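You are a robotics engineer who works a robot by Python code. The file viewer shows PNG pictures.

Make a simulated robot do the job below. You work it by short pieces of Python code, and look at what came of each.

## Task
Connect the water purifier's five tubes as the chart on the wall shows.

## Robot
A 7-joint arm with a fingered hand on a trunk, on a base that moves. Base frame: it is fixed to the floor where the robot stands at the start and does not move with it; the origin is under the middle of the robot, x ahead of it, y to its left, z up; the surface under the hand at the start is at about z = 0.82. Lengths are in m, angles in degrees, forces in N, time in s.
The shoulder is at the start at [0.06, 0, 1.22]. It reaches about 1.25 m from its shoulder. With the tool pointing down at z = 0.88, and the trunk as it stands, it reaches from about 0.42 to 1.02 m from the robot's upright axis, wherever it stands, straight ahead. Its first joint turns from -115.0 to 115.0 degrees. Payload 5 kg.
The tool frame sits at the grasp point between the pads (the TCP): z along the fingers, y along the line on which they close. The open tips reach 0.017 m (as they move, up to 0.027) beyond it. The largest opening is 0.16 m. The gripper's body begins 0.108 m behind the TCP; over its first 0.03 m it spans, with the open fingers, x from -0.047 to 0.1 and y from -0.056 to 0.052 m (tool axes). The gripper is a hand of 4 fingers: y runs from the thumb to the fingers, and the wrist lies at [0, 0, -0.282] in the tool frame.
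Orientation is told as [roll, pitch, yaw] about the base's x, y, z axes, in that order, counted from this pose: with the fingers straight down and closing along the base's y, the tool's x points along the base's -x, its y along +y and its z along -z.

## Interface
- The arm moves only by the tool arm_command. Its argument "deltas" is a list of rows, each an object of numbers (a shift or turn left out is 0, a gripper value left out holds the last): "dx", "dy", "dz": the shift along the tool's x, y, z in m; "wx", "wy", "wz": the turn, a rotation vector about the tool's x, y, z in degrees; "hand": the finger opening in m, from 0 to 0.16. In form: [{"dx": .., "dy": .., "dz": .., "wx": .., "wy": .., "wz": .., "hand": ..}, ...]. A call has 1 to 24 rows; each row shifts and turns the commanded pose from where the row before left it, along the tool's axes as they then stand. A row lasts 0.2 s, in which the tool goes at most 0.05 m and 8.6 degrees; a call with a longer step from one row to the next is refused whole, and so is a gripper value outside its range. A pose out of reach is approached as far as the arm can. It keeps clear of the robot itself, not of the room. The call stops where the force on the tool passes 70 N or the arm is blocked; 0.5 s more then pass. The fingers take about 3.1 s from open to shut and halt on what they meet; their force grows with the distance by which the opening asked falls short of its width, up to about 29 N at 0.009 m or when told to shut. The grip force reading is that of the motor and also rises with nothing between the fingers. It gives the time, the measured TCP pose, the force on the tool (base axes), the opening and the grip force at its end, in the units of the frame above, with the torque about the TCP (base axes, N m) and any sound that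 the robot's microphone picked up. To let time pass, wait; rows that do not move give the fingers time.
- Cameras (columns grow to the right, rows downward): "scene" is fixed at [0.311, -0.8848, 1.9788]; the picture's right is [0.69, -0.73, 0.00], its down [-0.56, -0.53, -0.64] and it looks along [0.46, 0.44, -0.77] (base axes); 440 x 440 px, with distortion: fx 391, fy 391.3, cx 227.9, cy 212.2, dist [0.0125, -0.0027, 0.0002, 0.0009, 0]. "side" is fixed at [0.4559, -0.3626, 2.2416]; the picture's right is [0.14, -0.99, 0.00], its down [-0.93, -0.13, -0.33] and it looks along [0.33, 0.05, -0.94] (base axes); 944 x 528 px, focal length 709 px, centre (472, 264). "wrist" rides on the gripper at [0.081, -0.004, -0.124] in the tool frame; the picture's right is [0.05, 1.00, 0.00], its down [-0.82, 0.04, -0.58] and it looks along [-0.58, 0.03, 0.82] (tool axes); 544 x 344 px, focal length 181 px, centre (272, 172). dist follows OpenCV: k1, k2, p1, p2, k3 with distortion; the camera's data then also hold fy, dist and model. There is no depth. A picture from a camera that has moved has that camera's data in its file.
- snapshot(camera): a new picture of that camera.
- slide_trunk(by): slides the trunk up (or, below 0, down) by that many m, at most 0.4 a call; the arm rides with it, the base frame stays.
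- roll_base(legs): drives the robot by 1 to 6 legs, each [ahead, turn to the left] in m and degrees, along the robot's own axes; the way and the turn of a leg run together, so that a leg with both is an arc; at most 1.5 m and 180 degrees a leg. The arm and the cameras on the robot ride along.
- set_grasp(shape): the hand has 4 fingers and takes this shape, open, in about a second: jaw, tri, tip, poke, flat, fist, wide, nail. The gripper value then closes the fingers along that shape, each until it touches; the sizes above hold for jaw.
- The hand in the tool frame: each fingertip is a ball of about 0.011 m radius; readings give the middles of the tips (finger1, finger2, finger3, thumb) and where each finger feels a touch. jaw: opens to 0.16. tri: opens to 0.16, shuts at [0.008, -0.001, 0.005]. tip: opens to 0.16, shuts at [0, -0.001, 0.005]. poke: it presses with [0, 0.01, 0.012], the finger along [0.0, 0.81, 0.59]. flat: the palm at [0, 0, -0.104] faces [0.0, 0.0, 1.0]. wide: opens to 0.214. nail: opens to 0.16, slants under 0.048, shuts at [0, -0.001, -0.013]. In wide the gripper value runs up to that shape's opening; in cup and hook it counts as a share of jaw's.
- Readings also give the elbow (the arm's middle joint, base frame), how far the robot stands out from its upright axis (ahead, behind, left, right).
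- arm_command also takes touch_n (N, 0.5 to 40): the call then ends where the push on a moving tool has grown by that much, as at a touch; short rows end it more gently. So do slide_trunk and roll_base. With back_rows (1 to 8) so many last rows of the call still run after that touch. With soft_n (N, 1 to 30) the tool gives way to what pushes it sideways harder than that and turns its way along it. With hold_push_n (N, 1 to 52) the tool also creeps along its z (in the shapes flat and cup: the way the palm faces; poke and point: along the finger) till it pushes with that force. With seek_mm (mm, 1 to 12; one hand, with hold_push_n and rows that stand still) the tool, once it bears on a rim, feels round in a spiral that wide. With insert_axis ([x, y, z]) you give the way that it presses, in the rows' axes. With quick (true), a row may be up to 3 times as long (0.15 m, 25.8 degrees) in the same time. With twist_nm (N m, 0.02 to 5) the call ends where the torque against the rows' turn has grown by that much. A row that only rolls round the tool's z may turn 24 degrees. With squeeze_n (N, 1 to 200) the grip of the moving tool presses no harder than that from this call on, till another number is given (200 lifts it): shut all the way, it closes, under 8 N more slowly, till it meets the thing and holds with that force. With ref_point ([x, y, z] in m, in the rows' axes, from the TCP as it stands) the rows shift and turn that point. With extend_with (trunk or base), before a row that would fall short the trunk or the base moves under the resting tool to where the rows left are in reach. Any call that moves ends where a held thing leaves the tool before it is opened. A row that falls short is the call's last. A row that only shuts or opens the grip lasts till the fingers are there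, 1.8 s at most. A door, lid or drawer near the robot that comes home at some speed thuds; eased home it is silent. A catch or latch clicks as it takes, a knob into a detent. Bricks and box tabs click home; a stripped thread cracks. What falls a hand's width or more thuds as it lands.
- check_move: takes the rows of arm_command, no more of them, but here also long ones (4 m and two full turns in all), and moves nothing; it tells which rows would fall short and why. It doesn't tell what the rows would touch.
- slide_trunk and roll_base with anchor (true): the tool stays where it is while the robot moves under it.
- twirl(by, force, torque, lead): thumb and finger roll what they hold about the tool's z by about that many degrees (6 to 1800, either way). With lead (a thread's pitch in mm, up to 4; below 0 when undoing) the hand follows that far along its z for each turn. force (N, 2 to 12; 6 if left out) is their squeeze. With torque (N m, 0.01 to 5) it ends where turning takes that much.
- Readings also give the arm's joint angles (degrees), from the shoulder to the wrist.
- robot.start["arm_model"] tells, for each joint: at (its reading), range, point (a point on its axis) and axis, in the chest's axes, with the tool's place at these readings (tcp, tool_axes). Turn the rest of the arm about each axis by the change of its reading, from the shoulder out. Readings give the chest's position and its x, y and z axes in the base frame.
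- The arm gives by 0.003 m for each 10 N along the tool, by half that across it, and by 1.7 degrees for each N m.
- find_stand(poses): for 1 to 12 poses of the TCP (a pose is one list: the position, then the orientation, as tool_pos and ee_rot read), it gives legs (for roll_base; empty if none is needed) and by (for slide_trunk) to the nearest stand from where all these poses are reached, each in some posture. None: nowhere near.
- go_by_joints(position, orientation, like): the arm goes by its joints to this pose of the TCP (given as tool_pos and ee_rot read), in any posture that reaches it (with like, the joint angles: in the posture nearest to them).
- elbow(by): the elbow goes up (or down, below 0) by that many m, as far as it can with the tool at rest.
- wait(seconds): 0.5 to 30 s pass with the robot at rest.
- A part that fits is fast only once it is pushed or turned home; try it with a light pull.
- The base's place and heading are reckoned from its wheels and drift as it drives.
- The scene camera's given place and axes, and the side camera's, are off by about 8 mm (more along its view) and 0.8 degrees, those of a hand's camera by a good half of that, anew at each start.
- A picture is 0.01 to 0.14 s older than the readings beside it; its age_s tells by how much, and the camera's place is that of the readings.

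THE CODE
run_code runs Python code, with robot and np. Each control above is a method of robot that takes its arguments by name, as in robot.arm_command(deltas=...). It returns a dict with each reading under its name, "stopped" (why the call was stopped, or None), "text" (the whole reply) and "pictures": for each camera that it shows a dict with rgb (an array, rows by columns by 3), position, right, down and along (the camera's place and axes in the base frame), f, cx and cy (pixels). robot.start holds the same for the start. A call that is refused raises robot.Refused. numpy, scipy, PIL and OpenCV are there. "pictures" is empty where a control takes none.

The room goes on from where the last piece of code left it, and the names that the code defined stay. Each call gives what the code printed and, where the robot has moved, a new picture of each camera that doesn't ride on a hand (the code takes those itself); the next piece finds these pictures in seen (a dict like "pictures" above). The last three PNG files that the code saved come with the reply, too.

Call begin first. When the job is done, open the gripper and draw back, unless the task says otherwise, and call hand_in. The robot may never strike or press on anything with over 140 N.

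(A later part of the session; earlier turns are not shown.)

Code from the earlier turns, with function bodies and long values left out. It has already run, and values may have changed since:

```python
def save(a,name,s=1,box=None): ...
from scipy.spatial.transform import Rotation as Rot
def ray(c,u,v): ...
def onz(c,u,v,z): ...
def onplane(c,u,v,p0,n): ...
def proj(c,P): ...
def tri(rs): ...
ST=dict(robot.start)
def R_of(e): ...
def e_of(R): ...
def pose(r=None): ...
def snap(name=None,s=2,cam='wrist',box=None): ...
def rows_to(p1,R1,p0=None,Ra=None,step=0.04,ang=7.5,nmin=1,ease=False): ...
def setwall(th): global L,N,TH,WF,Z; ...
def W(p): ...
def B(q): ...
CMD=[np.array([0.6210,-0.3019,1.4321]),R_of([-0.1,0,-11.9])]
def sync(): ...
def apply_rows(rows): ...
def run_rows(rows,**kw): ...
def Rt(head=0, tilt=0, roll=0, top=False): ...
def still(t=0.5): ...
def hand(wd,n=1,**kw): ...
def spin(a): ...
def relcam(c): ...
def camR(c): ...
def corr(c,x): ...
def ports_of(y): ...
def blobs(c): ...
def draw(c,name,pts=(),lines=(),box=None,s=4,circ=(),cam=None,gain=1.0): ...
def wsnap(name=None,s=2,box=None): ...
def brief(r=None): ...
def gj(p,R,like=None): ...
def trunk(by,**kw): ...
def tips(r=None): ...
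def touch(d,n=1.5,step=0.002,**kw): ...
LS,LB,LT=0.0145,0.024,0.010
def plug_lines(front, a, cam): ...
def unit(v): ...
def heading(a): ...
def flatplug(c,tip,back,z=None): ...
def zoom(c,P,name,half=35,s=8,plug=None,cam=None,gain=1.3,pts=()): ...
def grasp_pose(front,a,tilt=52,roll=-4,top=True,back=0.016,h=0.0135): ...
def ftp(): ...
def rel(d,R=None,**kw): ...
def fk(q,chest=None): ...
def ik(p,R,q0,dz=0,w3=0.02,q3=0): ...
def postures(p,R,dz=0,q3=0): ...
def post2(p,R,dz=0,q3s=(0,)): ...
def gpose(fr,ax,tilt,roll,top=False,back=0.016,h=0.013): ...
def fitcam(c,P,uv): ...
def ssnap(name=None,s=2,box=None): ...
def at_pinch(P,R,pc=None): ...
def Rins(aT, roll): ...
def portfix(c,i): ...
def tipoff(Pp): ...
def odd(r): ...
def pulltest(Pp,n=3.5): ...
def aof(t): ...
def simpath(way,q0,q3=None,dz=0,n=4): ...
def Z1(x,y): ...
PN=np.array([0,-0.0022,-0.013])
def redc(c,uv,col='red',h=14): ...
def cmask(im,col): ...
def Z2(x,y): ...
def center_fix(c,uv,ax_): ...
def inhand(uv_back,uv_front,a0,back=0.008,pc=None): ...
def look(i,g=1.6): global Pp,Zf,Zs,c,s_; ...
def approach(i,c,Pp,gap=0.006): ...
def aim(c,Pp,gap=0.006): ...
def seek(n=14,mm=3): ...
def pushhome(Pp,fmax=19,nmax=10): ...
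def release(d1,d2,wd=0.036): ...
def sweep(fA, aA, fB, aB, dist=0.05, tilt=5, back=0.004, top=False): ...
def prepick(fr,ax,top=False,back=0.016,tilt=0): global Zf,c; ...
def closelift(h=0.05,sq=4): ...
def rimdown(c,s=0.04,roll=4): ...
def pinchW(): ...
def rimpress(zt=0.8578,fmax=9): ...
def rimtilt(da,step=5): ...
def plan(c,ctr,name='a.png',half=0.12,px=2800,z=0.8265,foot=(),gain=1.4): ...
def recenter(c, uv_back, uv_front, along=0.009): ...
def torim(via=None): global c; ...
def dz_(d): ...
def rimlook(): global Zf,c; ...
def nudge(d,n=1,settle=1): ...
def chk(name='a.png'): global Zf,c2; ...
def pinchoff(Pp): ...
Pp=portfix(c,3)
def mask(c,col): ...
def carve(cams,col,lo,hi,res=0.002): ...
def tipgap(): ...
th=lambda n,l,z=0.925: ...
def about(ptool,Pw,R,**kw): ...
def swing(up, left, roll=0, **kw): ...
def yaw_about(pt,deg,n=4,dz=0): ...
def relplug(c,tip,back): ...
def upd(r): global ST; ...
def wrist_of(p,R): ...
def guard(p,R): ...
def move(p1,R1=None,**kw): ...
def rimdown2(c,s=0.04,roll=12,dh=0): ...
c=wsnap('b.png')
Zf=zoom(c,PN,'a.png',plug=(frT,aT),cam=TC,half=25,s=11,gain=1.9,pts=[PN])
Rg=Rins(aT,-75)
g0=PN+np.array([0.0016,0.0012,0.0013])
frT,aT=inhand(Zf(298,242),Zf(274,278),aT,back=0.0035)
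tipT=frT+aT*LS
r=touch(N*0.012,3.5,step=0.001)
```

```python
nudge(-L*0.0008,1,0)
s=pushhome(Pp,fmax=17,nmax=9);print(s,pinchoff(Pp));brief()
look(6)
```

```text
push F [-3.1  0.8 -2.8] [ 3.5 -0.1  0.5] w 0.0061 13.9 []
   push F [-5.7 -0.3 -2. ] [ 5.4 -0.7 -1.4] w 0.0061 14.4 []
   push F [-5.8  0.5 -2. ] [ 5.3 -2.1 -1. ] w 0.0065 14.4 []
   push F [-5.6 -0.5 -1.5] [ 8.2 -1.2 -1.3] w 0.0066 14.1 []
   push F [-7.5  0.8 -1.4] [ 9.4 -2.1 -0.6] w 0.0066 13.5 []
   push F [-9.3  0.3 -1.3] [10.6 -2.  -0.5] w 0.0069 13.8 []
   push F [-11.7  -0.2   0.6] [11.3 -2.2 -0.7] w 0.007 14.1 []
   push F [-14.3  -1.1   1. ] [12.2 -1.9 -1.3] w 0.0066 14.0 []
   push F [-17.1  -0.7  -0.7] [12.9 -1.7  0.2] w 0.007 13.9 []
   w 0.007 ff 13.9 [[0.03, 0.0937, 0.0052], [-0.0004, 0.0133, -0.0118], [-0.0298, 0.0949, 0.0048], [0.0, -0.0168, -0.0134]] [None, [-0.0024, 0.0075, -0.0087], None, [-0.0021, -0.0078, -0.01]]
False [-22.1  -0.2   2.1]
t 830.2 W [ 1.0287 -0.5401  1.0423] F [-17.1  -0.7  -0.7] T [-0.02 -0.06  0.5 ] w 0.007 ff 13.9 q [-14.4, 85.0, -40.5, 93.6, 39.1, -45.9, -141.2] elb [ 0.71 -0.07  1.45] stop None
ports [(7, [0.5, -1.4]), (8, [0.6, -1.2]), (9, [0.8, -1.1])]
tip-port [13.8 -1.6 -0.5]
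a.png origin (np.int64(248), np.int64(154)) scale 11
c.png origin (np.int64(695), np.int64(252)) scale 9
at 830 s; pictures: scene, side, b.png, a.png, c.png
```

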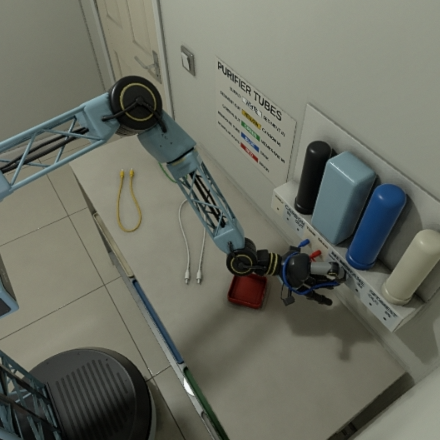

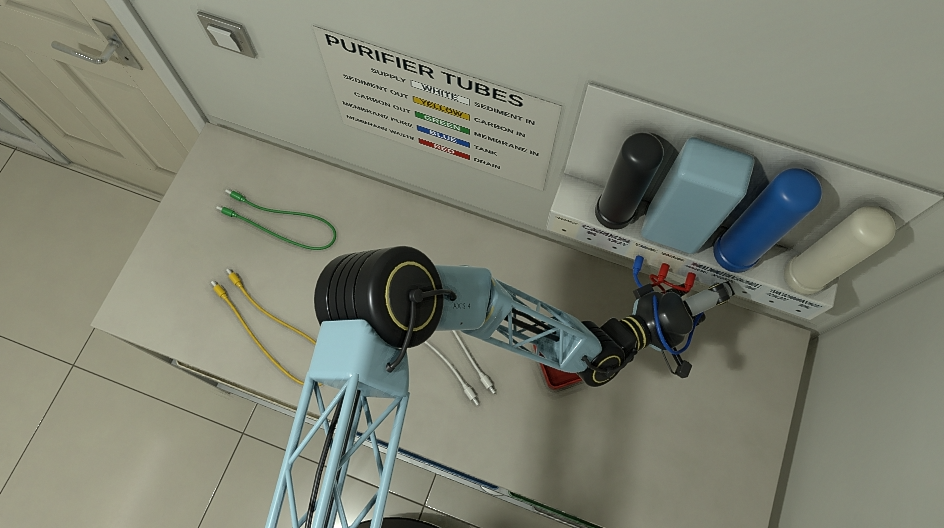

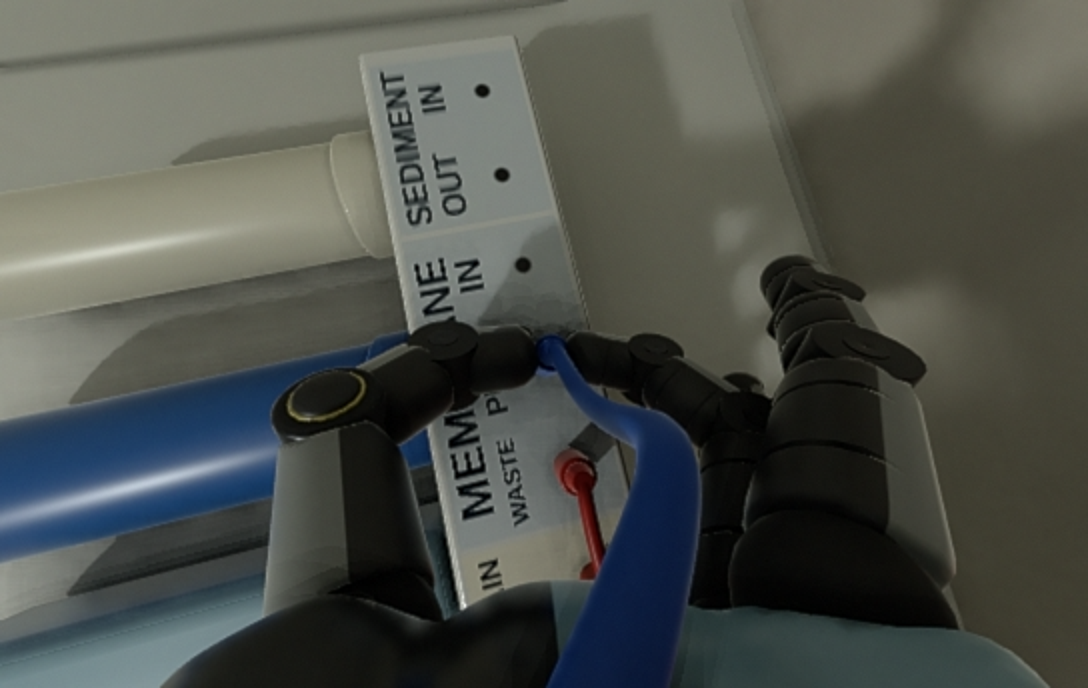

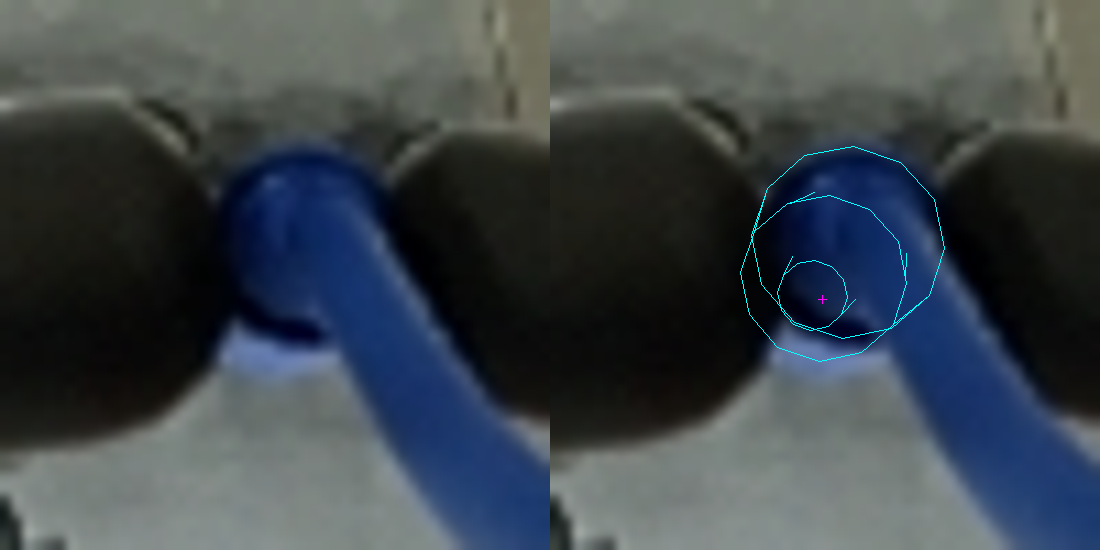

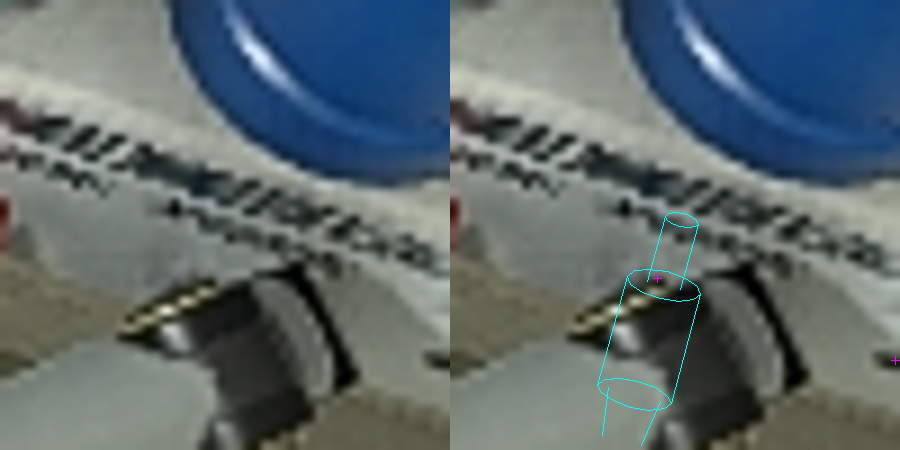

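```python
nudge(L*0.0013,1,1);print(W(ST['wrist_force']),ST['wrist_torque'] if 'wrist_torque' in ST else '')
s=pushhome(Pp,fmax=23,nmax=4);print(s,pinchoff(Pp));brief()
c=wsnap('b.png');Pp=portfix(c,6)
Zf=zoom(c,c['tp']+c['tR']@PN,'a.png',plug=(Pp,N),pts=[Pp],half=25,s=11,gain=1.9)
```

```text
[-13.6749  -2.0191  -2.1   ] [0.03, -0.03, 0.52]
   !! heard: snap
   push F [-13.2  -1.4   0.5] [16.9 -1.   1. ] w 0.007 14.0 ['heard: snap']
   push F [-19.   -0.4   1. ] [17.7  0.2  0.6] w 0.0074 14.0 []
   w 0.0074 ff 14.0 [[0.03, 0.0937, 0.0052], [-0.0004, 0.0133, -0.0118], [-0.0298, 0.0949, 0.0048], [0.0, -0.0168, -0.0134]] [None, [-0.0021, 0.0055, -0.0094], None, [-0.0018, -0.008, -0.0099]]
True [-17.3   1.7   2.5]
t 832.2 W [ 1.0335 -0.5387  1.0421] F [-19.   -0.4   1. ] T [ 0.06 -0.06  0.56] w 0.0074 ff 14.0 q [-14.5, 85.1, -40.6, 93.0, 39.3, -45.4, -141.5] elb [ 0.71 -0.07  1.45] stop None
ports [(7, [0.6, -0.4]), (8, [0.4, -0.4]), (9, [0.3, -0.4])]
a.png origin (np.int64(248), np.int64(154)) scale 11
at 832 s; pictures: scene, side, b.png, a.png
```

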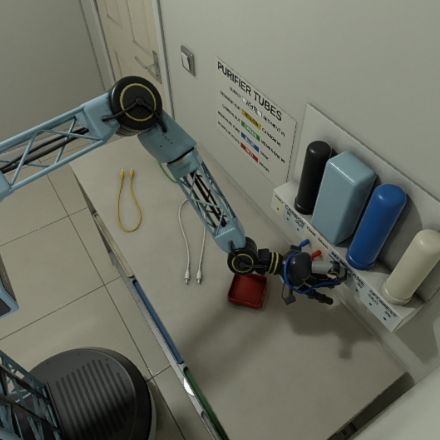

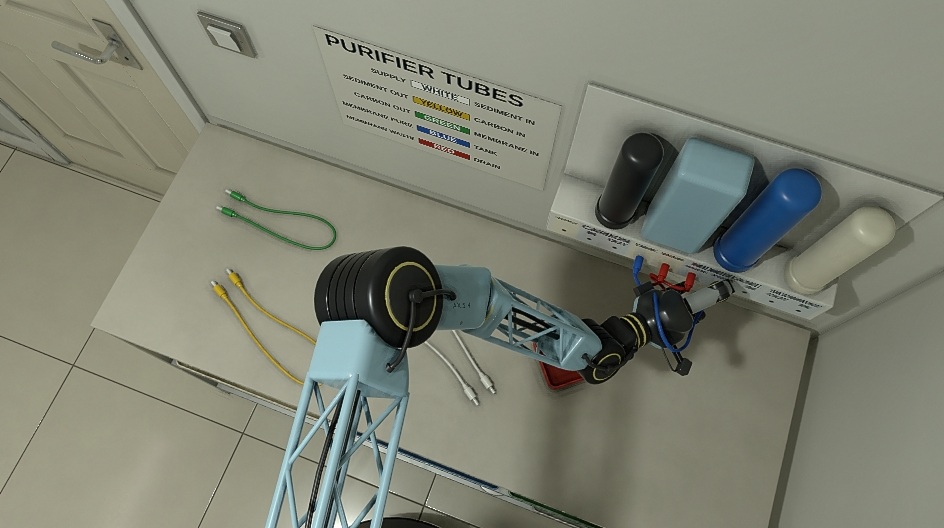

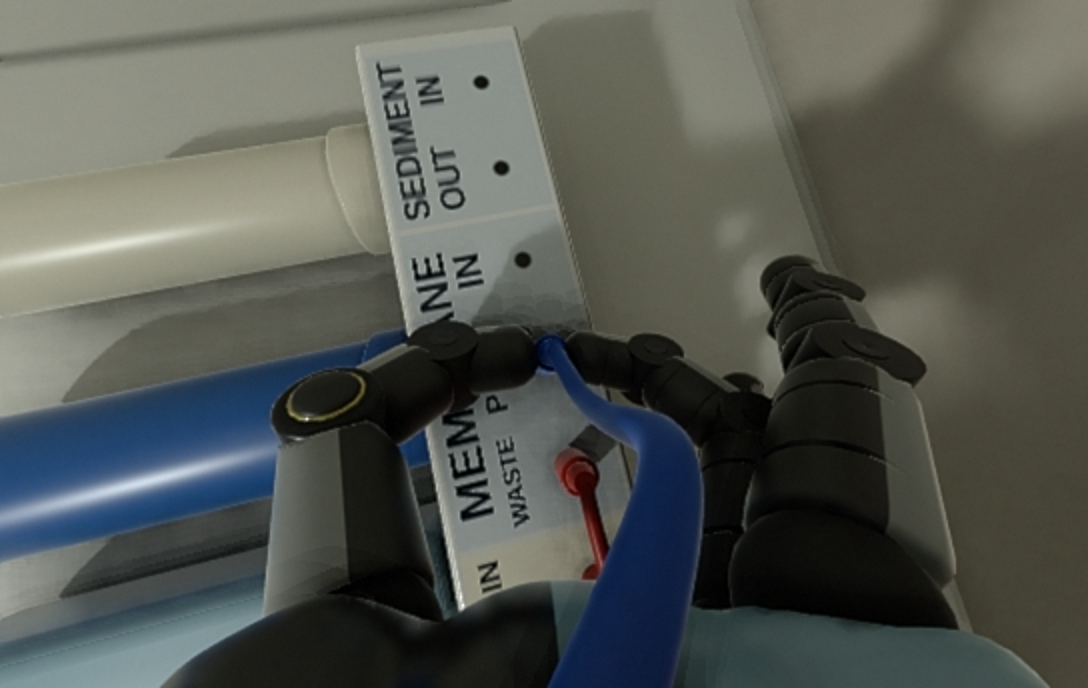

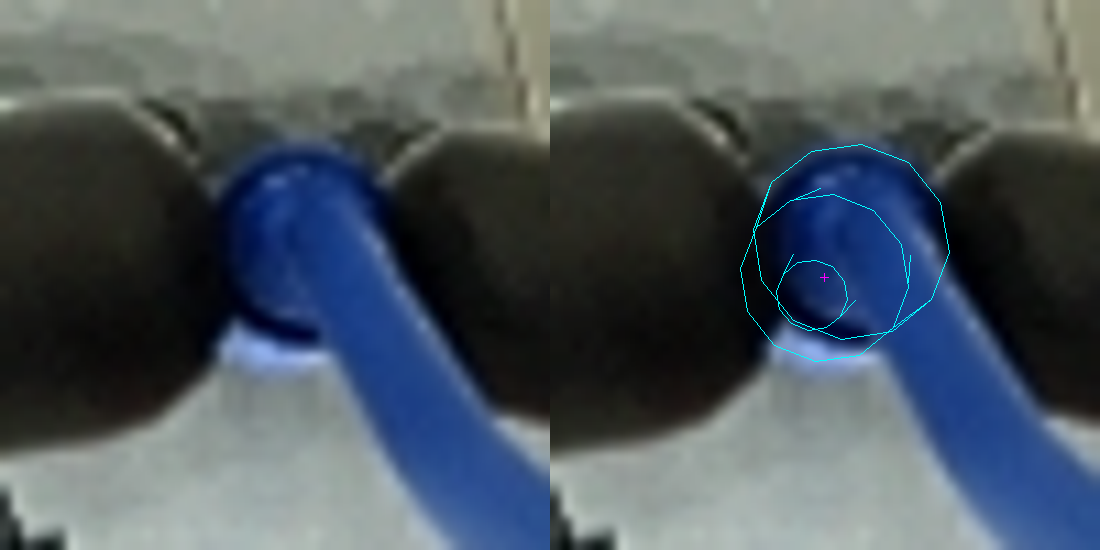

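```python
pulltest(Pp,n=1.5)
zt=CMD[1][:,2].copy()
release(-N*0.015-zt*0.025,-zt*0.05-Z*0.015)
c=wsnap('b.png')
```

```text
pull F -8.6 [17.3  0.5 -0.1]
   pull F -5.1 [16.3 -0.2 -1.3]
   pull F -1.1 [15.9 -0.  -1.4]
   pull F 0.4 [15.4 -0.5 -0.5]
   pull F 2.4 [15.2 -0.6 -0.7]
   w 0.0362 ff 0.0 [[0.03, 0.1239, -0.0142], [-0.0002, 0.0291, -0.0112], [-0.0298, 0.1248, -0.0163], [0.0, -0.0315, -0.0137]] None
t 840.3 W [ 0.9973 -0.5215  1.0448] F [ 2.6 -0.2 -1.9] T [-0.27 -0.04 -0.32] w 0.0362 ff 0.1 q [-17.2, 82.7, -40.0, 99.9, 40.2, -48.3, -140.6] elb [ 0.7  -0.05  1.46] stop None
t 841.6 W [ 0.9931 -0.5147  1.0441] F [ 3.9 -0.  -2.9] T [-0.2  -0.   -0.35] w 0.0362 ff 0.0 q [-18.4, 83.1, -40.1, 100.6, 42.0, -48.4, -141.3] elb [ 0.7  -0.04  1.46] stop stopped in row 4: the force on the tool changed by as much as was asked; the commanded pose now lies on the row's line, as far along as the tool got
at 842 s; pictures: scene, side, b.png
```

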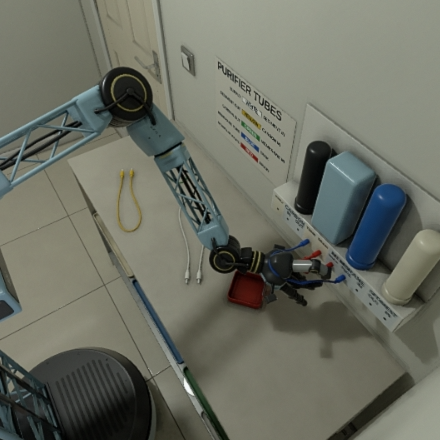

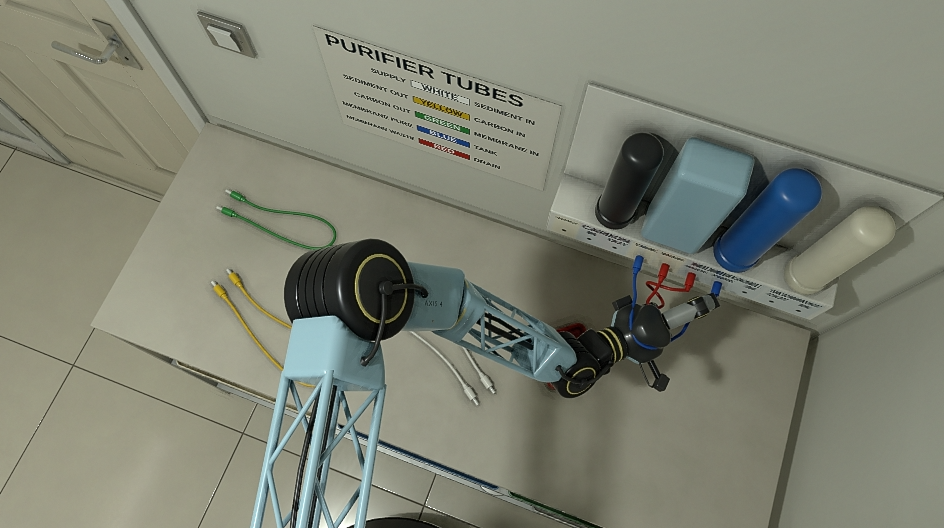

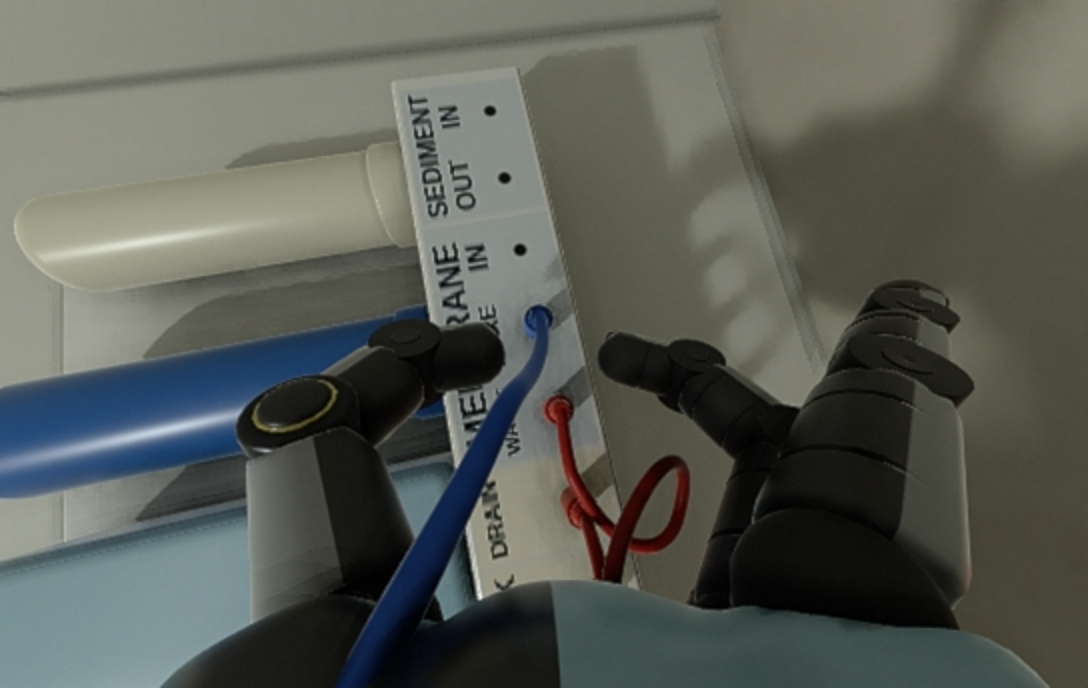

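```python
r=touch(N*0.008+L*0.002,4,step=0.004);brief()
r=touch(-Z*0.075,5,step=0.005);brief()
c=wsnap('b.png')
```

```text
t 842.7 W [ 0.9995 -0.5139  1.0442] F [ 0.9 -0.2 -0.9] T [-0.04 -0.08 -0.02] w 0.0362 ff 0.1 q [-18.0, 82.9, -40.0, 100.1, 40.5, -48.4, -140.4] elb [ 0.7  -0.05  1.46] stop None
t 845.7 W [ 0.9999 -0.5133  0.9969] F [ 1.2 -2.4  3.3] T [-0.01 -0.    0.06] w 0.0364 ff 0.1 q [-17.0, 88.7, -38.5, 94.9, 44.1, -49.2, -141.4] elb [ 0.7  -0.05  1.42] stop stopped in row 12: the force on the tool changed by as much as was asked; the commanded pose now lies on the row's line, as far along as the tool got
at 846 s; pictures: scene, side, b.png
```

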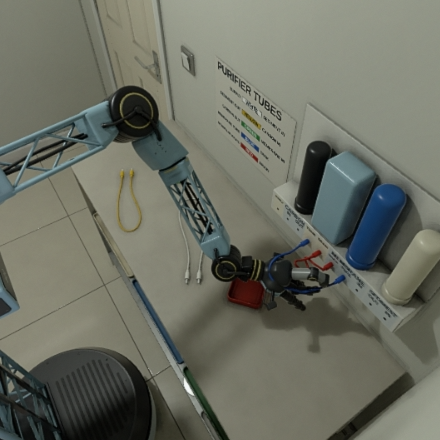

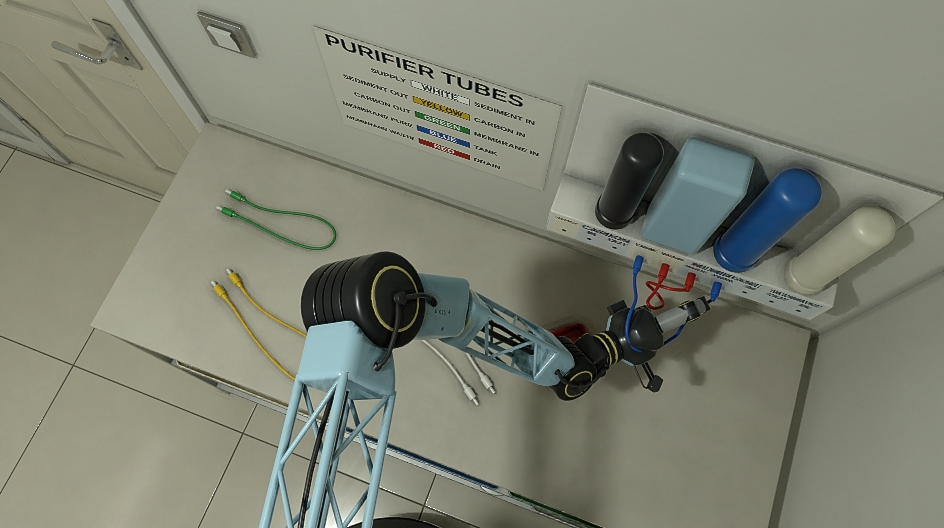

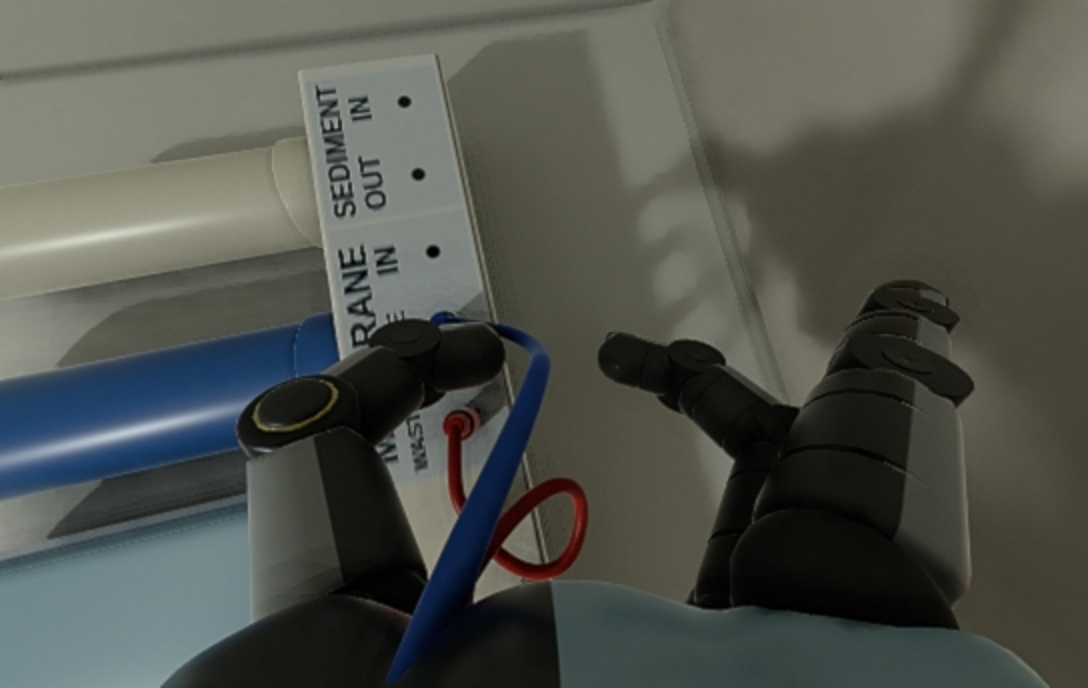

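```python
def pitch_about(pt,deg,d=(0,0,0),fmax=8):
    n=int(np.ceil(abs(deg)/4))
    for k in range(n):
        P=CMD[0]+CMD[1]@np.array(pt);ax_=unit(np.cross(CMD[1][:,2],-Z))
        Rn=Rot.from_rotvec(ax_*np.radians(deg/n)).as_matrix()@CMD[1]
        move(P+B(d)/n-Rn@np.array(pt),Rn,quiet=True,settle=1,nmin=2)
        F=W(ST['wrist_force']);print('  ',F.round(1),np.round(ST['wrist_torque'],2),tips()[:,2].round(3))
        if np.linalg.norm(F)>fmax or ST['stopped']: break
sync()
pitch_about([0,0,-0.17],20,d=(0.005,0,0.02))
c=wsnap('b.png');brief()
```

```text
[ 0.9 -1.1  5.4] [-0.05  0.01  0.06] [0.87  0.964 0.879 1.022]
   [ 2.3 -3.1  9.6] [-0.11 -0.03  0.09] [0.868 0.96  0.877 1.017]
t 847.9 W [ 0.9976 -0.5094  0.9833] F [ 2.3 -3.1  9.6] T [-0.1  -0.05  0.09] w 0.0362 ff 0.0 q [-15.5, 85.4, -37.3, 96.1, 37.1, -43.1, -139.6] elb [ 0.71 -0.06  1.44] stop None
at 848 s; pictures: scene, side, b.png
```

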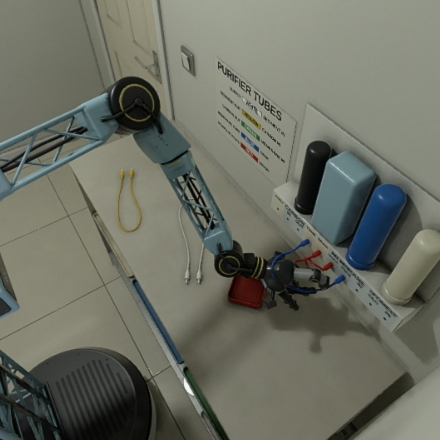

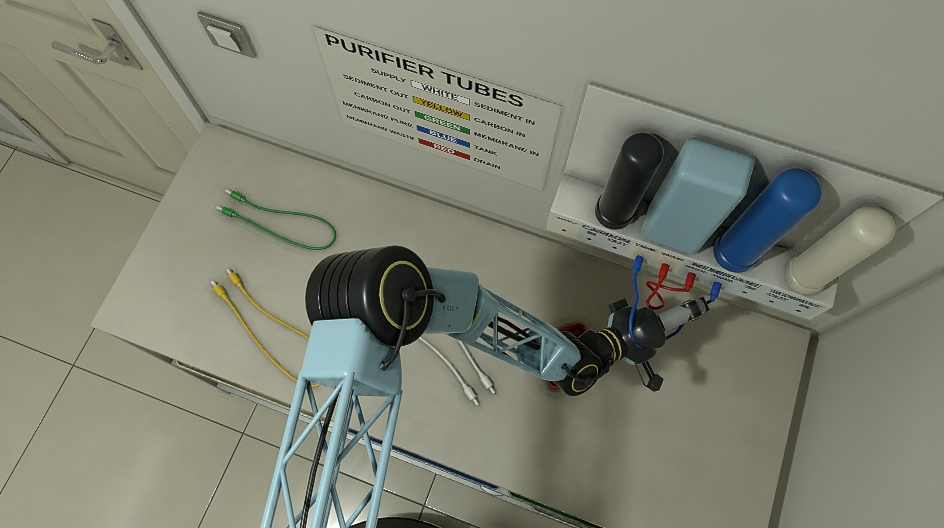

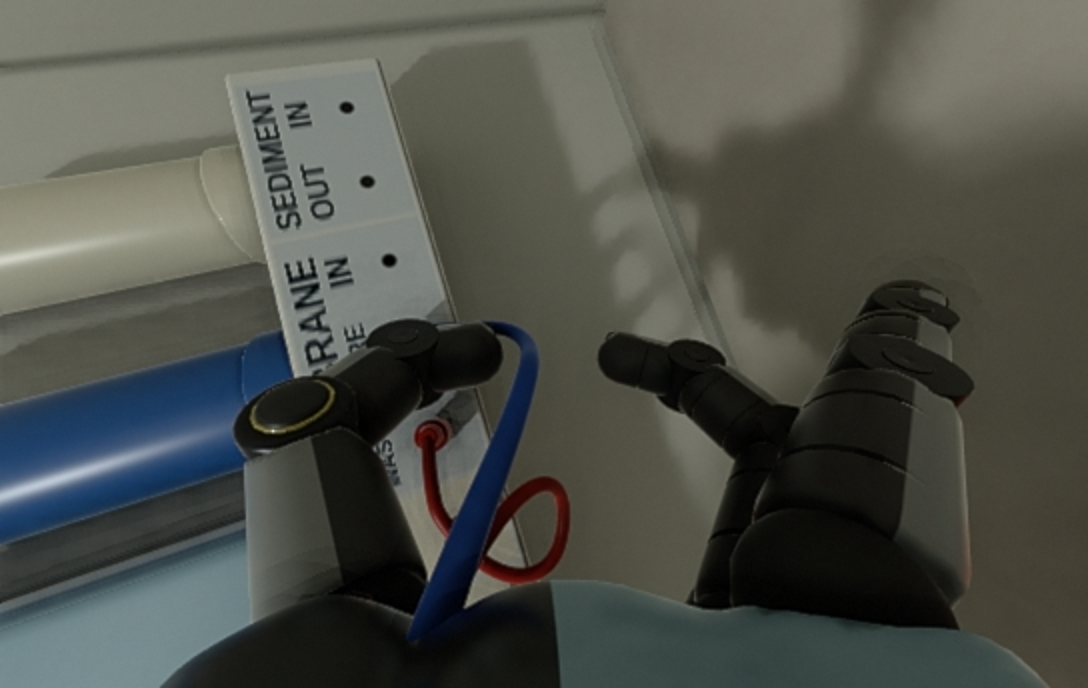

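```python
c=wsnap('w.png',2); s=ssnap('s.png',3,(430,60,790,330)); sc=snap('c.png',3,'scene',(130,60,400,330))
brief();ftp();print(tips())
```

```text
t 847.9 W [ 0.9976 -0.5094  0.9833] F [ 2.3 -3.1  9.6] T [-0.1  -0.05  0.09] w 0.0362 ff 0.0 q [-15.5, 85.4, -37.3, 96.1, 37.1, -43.1, -139.6] elb [ 0.71 -0.06  1.44] stop None
   w 0.0362 ff 0.0 [[0.03, 0.1239, -0.0142], [-0.0002, 0.0291, -0.0112], [-0.0299, 0.125, -0.0146], [0.0005, -0.0316, -0.0126]] None
[[ 0.9503 -0.4778  0.8683]
 [ 0.9863 -0.492   0.9601]
 [ 0.9927 -0.4363  0.8767]
 [ 0.9927 -0.5126  1.0168]]
at 848 s; pictures: w.png, s.png, c.png
```

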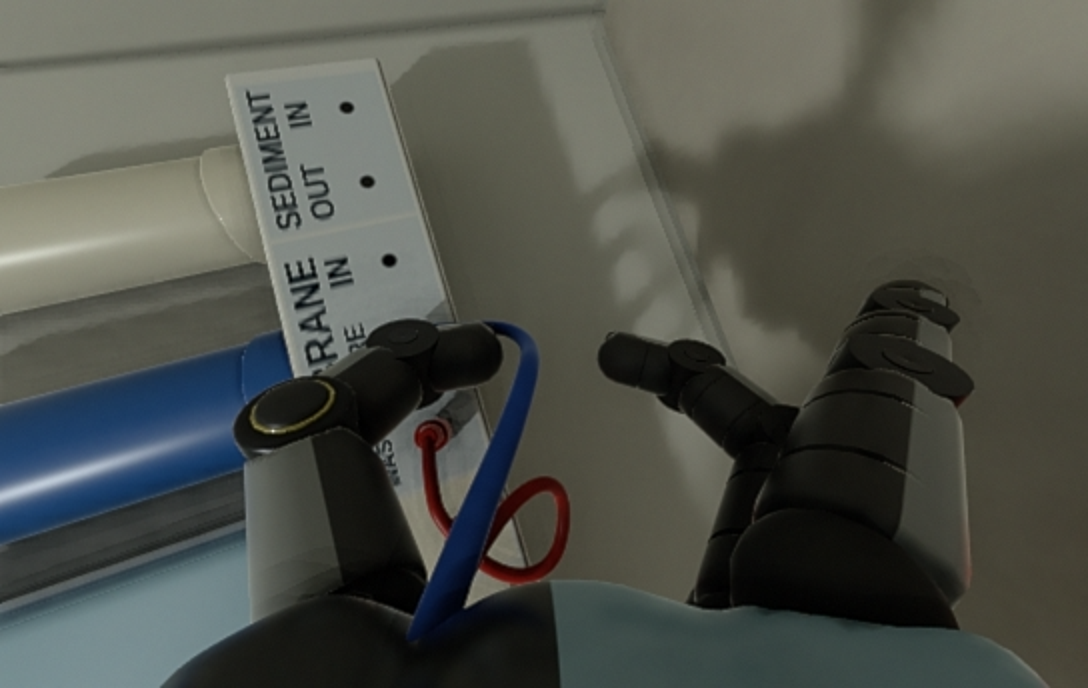

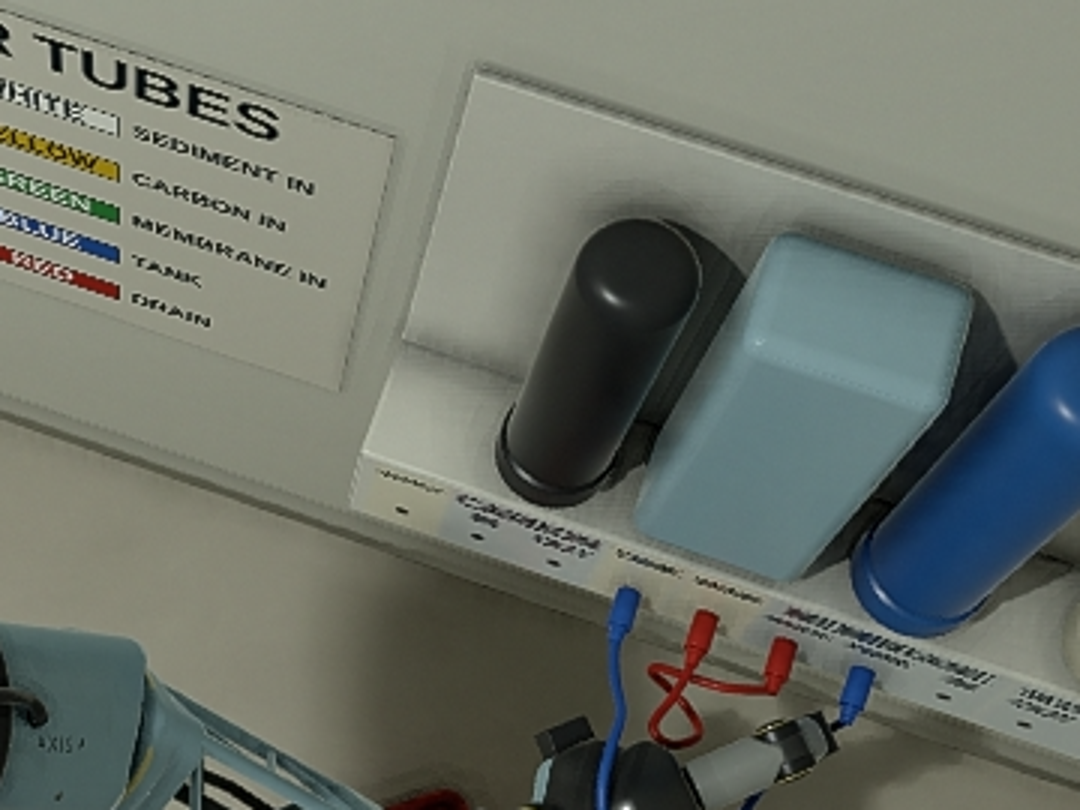

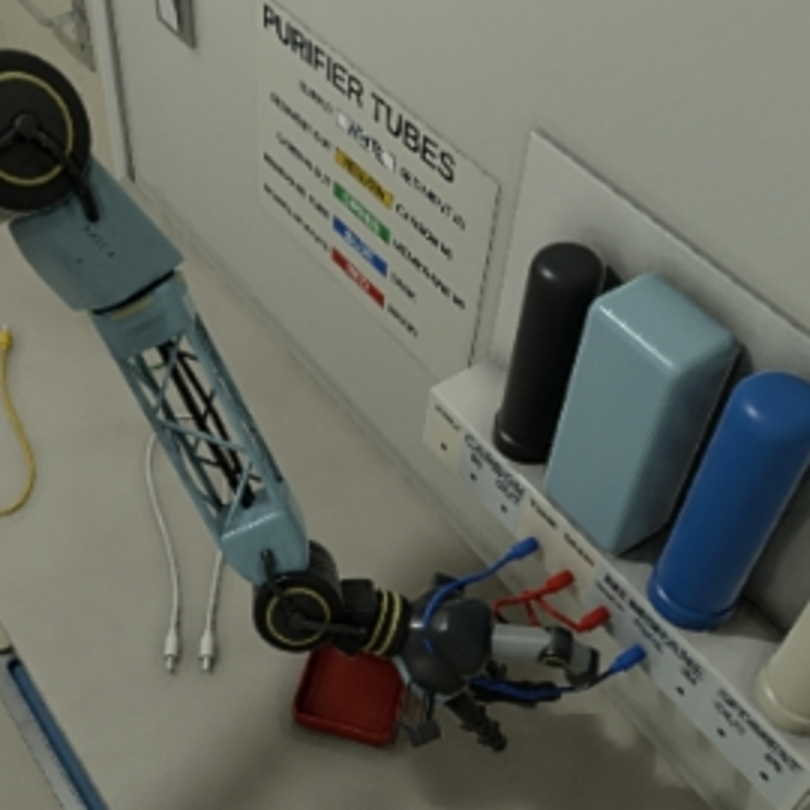

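```python
sync();p,R=pose()
print('axes',W(R[:,0]).round(2),W(R[:,1]).round(2),W(R[:,2]).round(2),'neck',W(p-R[:,2]*0.17),'wrist',wrist_of(p,R))
for k in range(5):
    r=rel((0,0,0.012),quiet=True,settle=1,step=0.006);print(W(ST['wrist_force']).round(1),tips()[3])
    if np.linalg.norm(ST['wrist_force'])>11: break
c=wsnap('w.png',2); s=ssnap('s.png',4,(520,210,790,400)); sc=snap('c.png',5,'scene',(210,200,380,330))
brief()
```

```text
axes [-0.71 -0.68 -0.15] [-0.13  0.35 -0.93] [ 0.69 -0.64 -0.34] neck [ 0.8807 -0.4001  1.0405] wrist [ 0.8037 -0.328   1.0781]
[ 1.6 -1.1  4.5] [ 0.9907 -0.5083  1.0248]
t 850.3 W [ 0.995  -0.5072  1.0028] F [-0.   0.1 -1.4] T [-0.14  0.01 -0.1 ] w 0.0352 ff 0.1 q [-16.3, 83.3, -37.9, 98.2, 36.1, -42.4, -139.2] elb [ 0.71 -0.06  1.46] stop None
   err [-0.0026  0.0022 -0.0045] 0.58
[-0.   0.1 -1.4] [ 0.9886 -0.5079  1.0335]
[ 1.  -0.2 -0.3] [ 0.9917 -0.5104  1.0497]
[ 2.9 -0.9 -1.7] [ 0.992  -0.5108  1.062 ]
[ 3.7 -0.7 -3.1] [ 0.9938 -0.5102  1.0738]
t 853.4 W [ 0.9982 -0.5075  1.0401] F [ 3.7 -0.7 -3.1] T [-0.36  0.06 -0.35] w 0.0367 ff 0.1 q [-16.9, 80.4, -38.8, 100.1, 35.3, -41.5, -139.8] elb [ 0.7  -0.05  1.5 ] stop None
at 853 s; pictures: scene, side, w.png, s.png, c.png
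```

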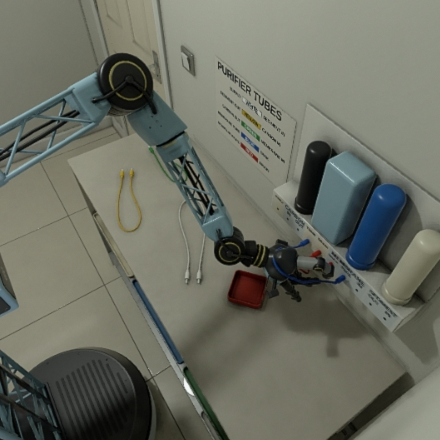

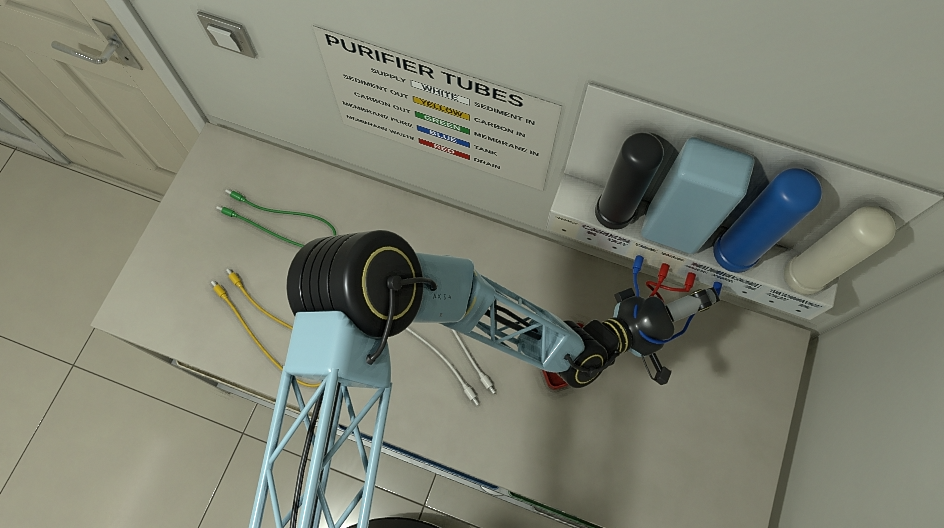

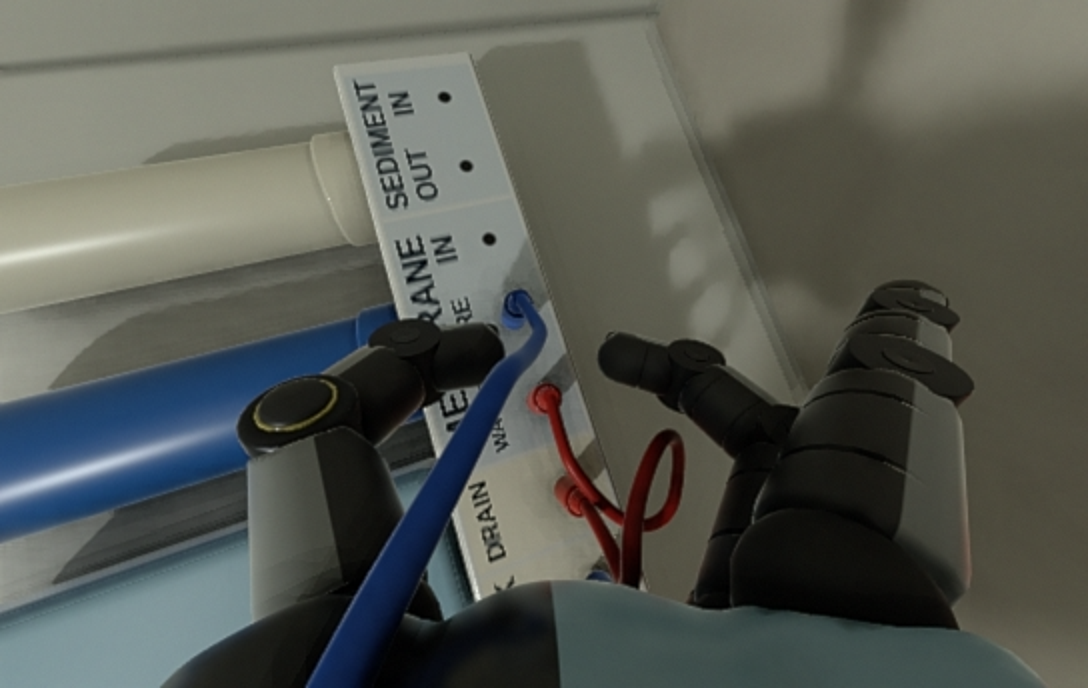

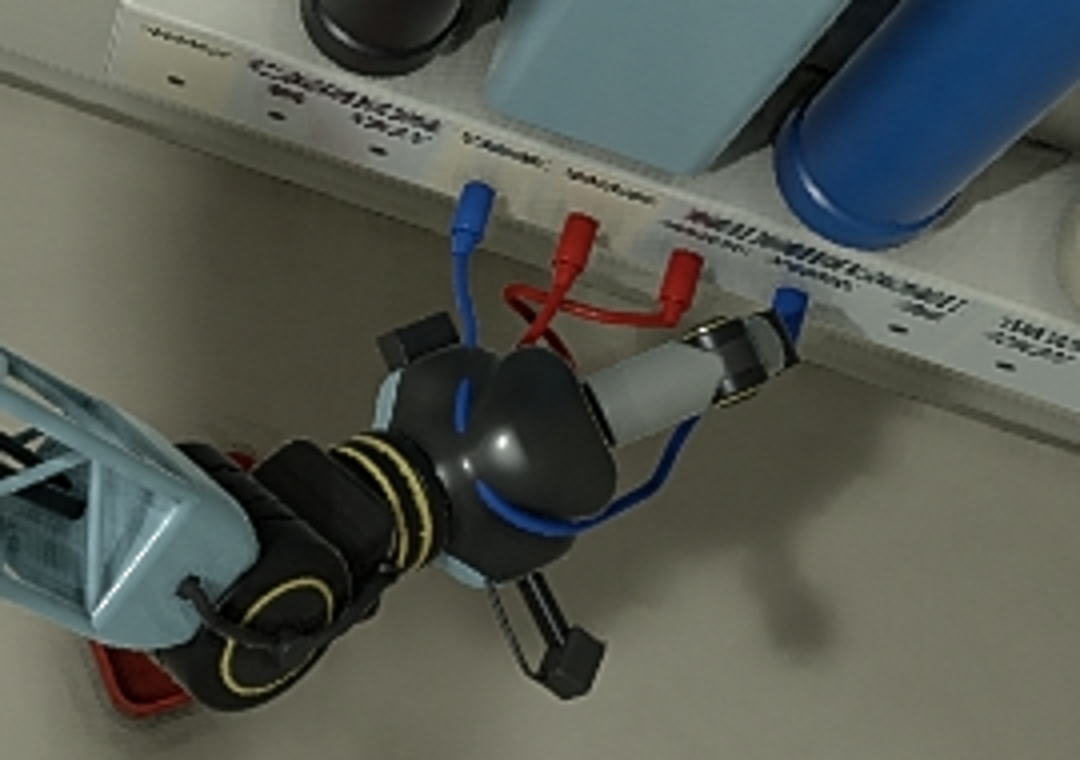

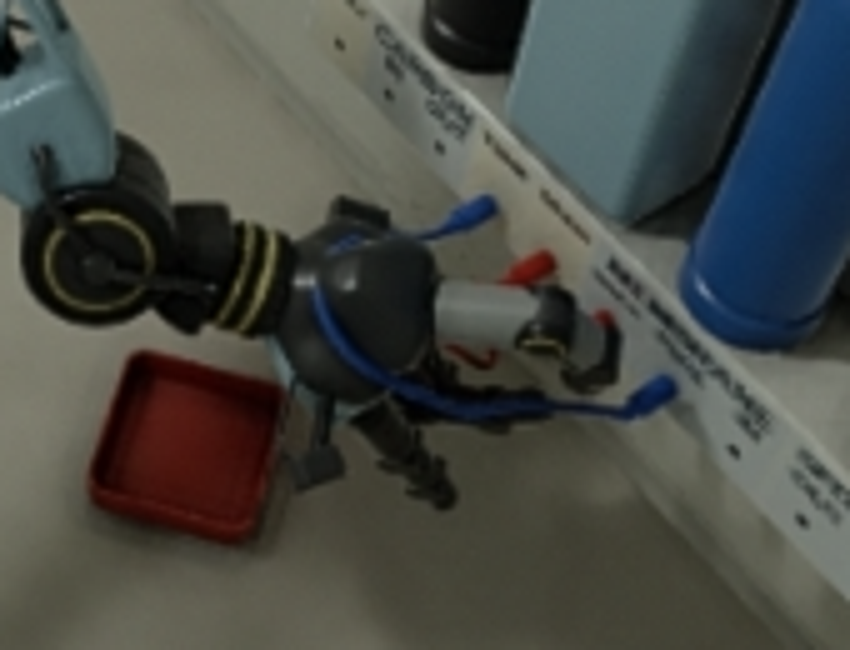

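```python
ptb=(0,-0.04,-0.15)
rel((0.0,0.003,-0.008),quiet=True);print(W(ST['wrist_force']).round(1))
yaw_about((0,-0.03,-0.03),8,n=4);print(W(ST['wrist_force']).round(1),tips()[3])
pitch_about(ptb,12,d=(0.0,0.008,0.0),fmax=7)
c=wsnap('w.png',2); s=ssnap('s.png',4,(520,210,790,400)); sc=snap('c.png',5,'scene',(210,200,380,330))
brief();print(tips())
```

```text
[ 1.   0.3 -2.9]
[ 4.8  1.3 -2.9] [ 0.9957 -0.5059  1.0658]
   [ 4.5  0.4 -1.8] [-0.21  0.18 -0.43] [0.912 1.001 0.92  1.056]
   [ 6.6 -0.2 -3.6] [-0.19  0.26 -0.37] [0.909 0.994 0.917 1.048]
t 857.2 W [ 0.9886 -0.4889  1.0145] F [ 6.6 -0.2 -3.6] T [-0.24  0.22 -0.37] w 0.0367 ff 0.0 q [-12.6, 77.2, -35.6, 103.0, 16.5, -42.9, -133.7] elb [ 0.71 -0.09  1.53] stop None
[[ 0.9242 -0.4549  0.9089]
 [ 0.9724 -0.4714  0.9944]
 [ 0.9617 -0.4088  0.9166]
 [ 0.9885 -0.4952  1.048 ]]
at 857 s; pictures: scene, side, w.png, s.png, c.png
```

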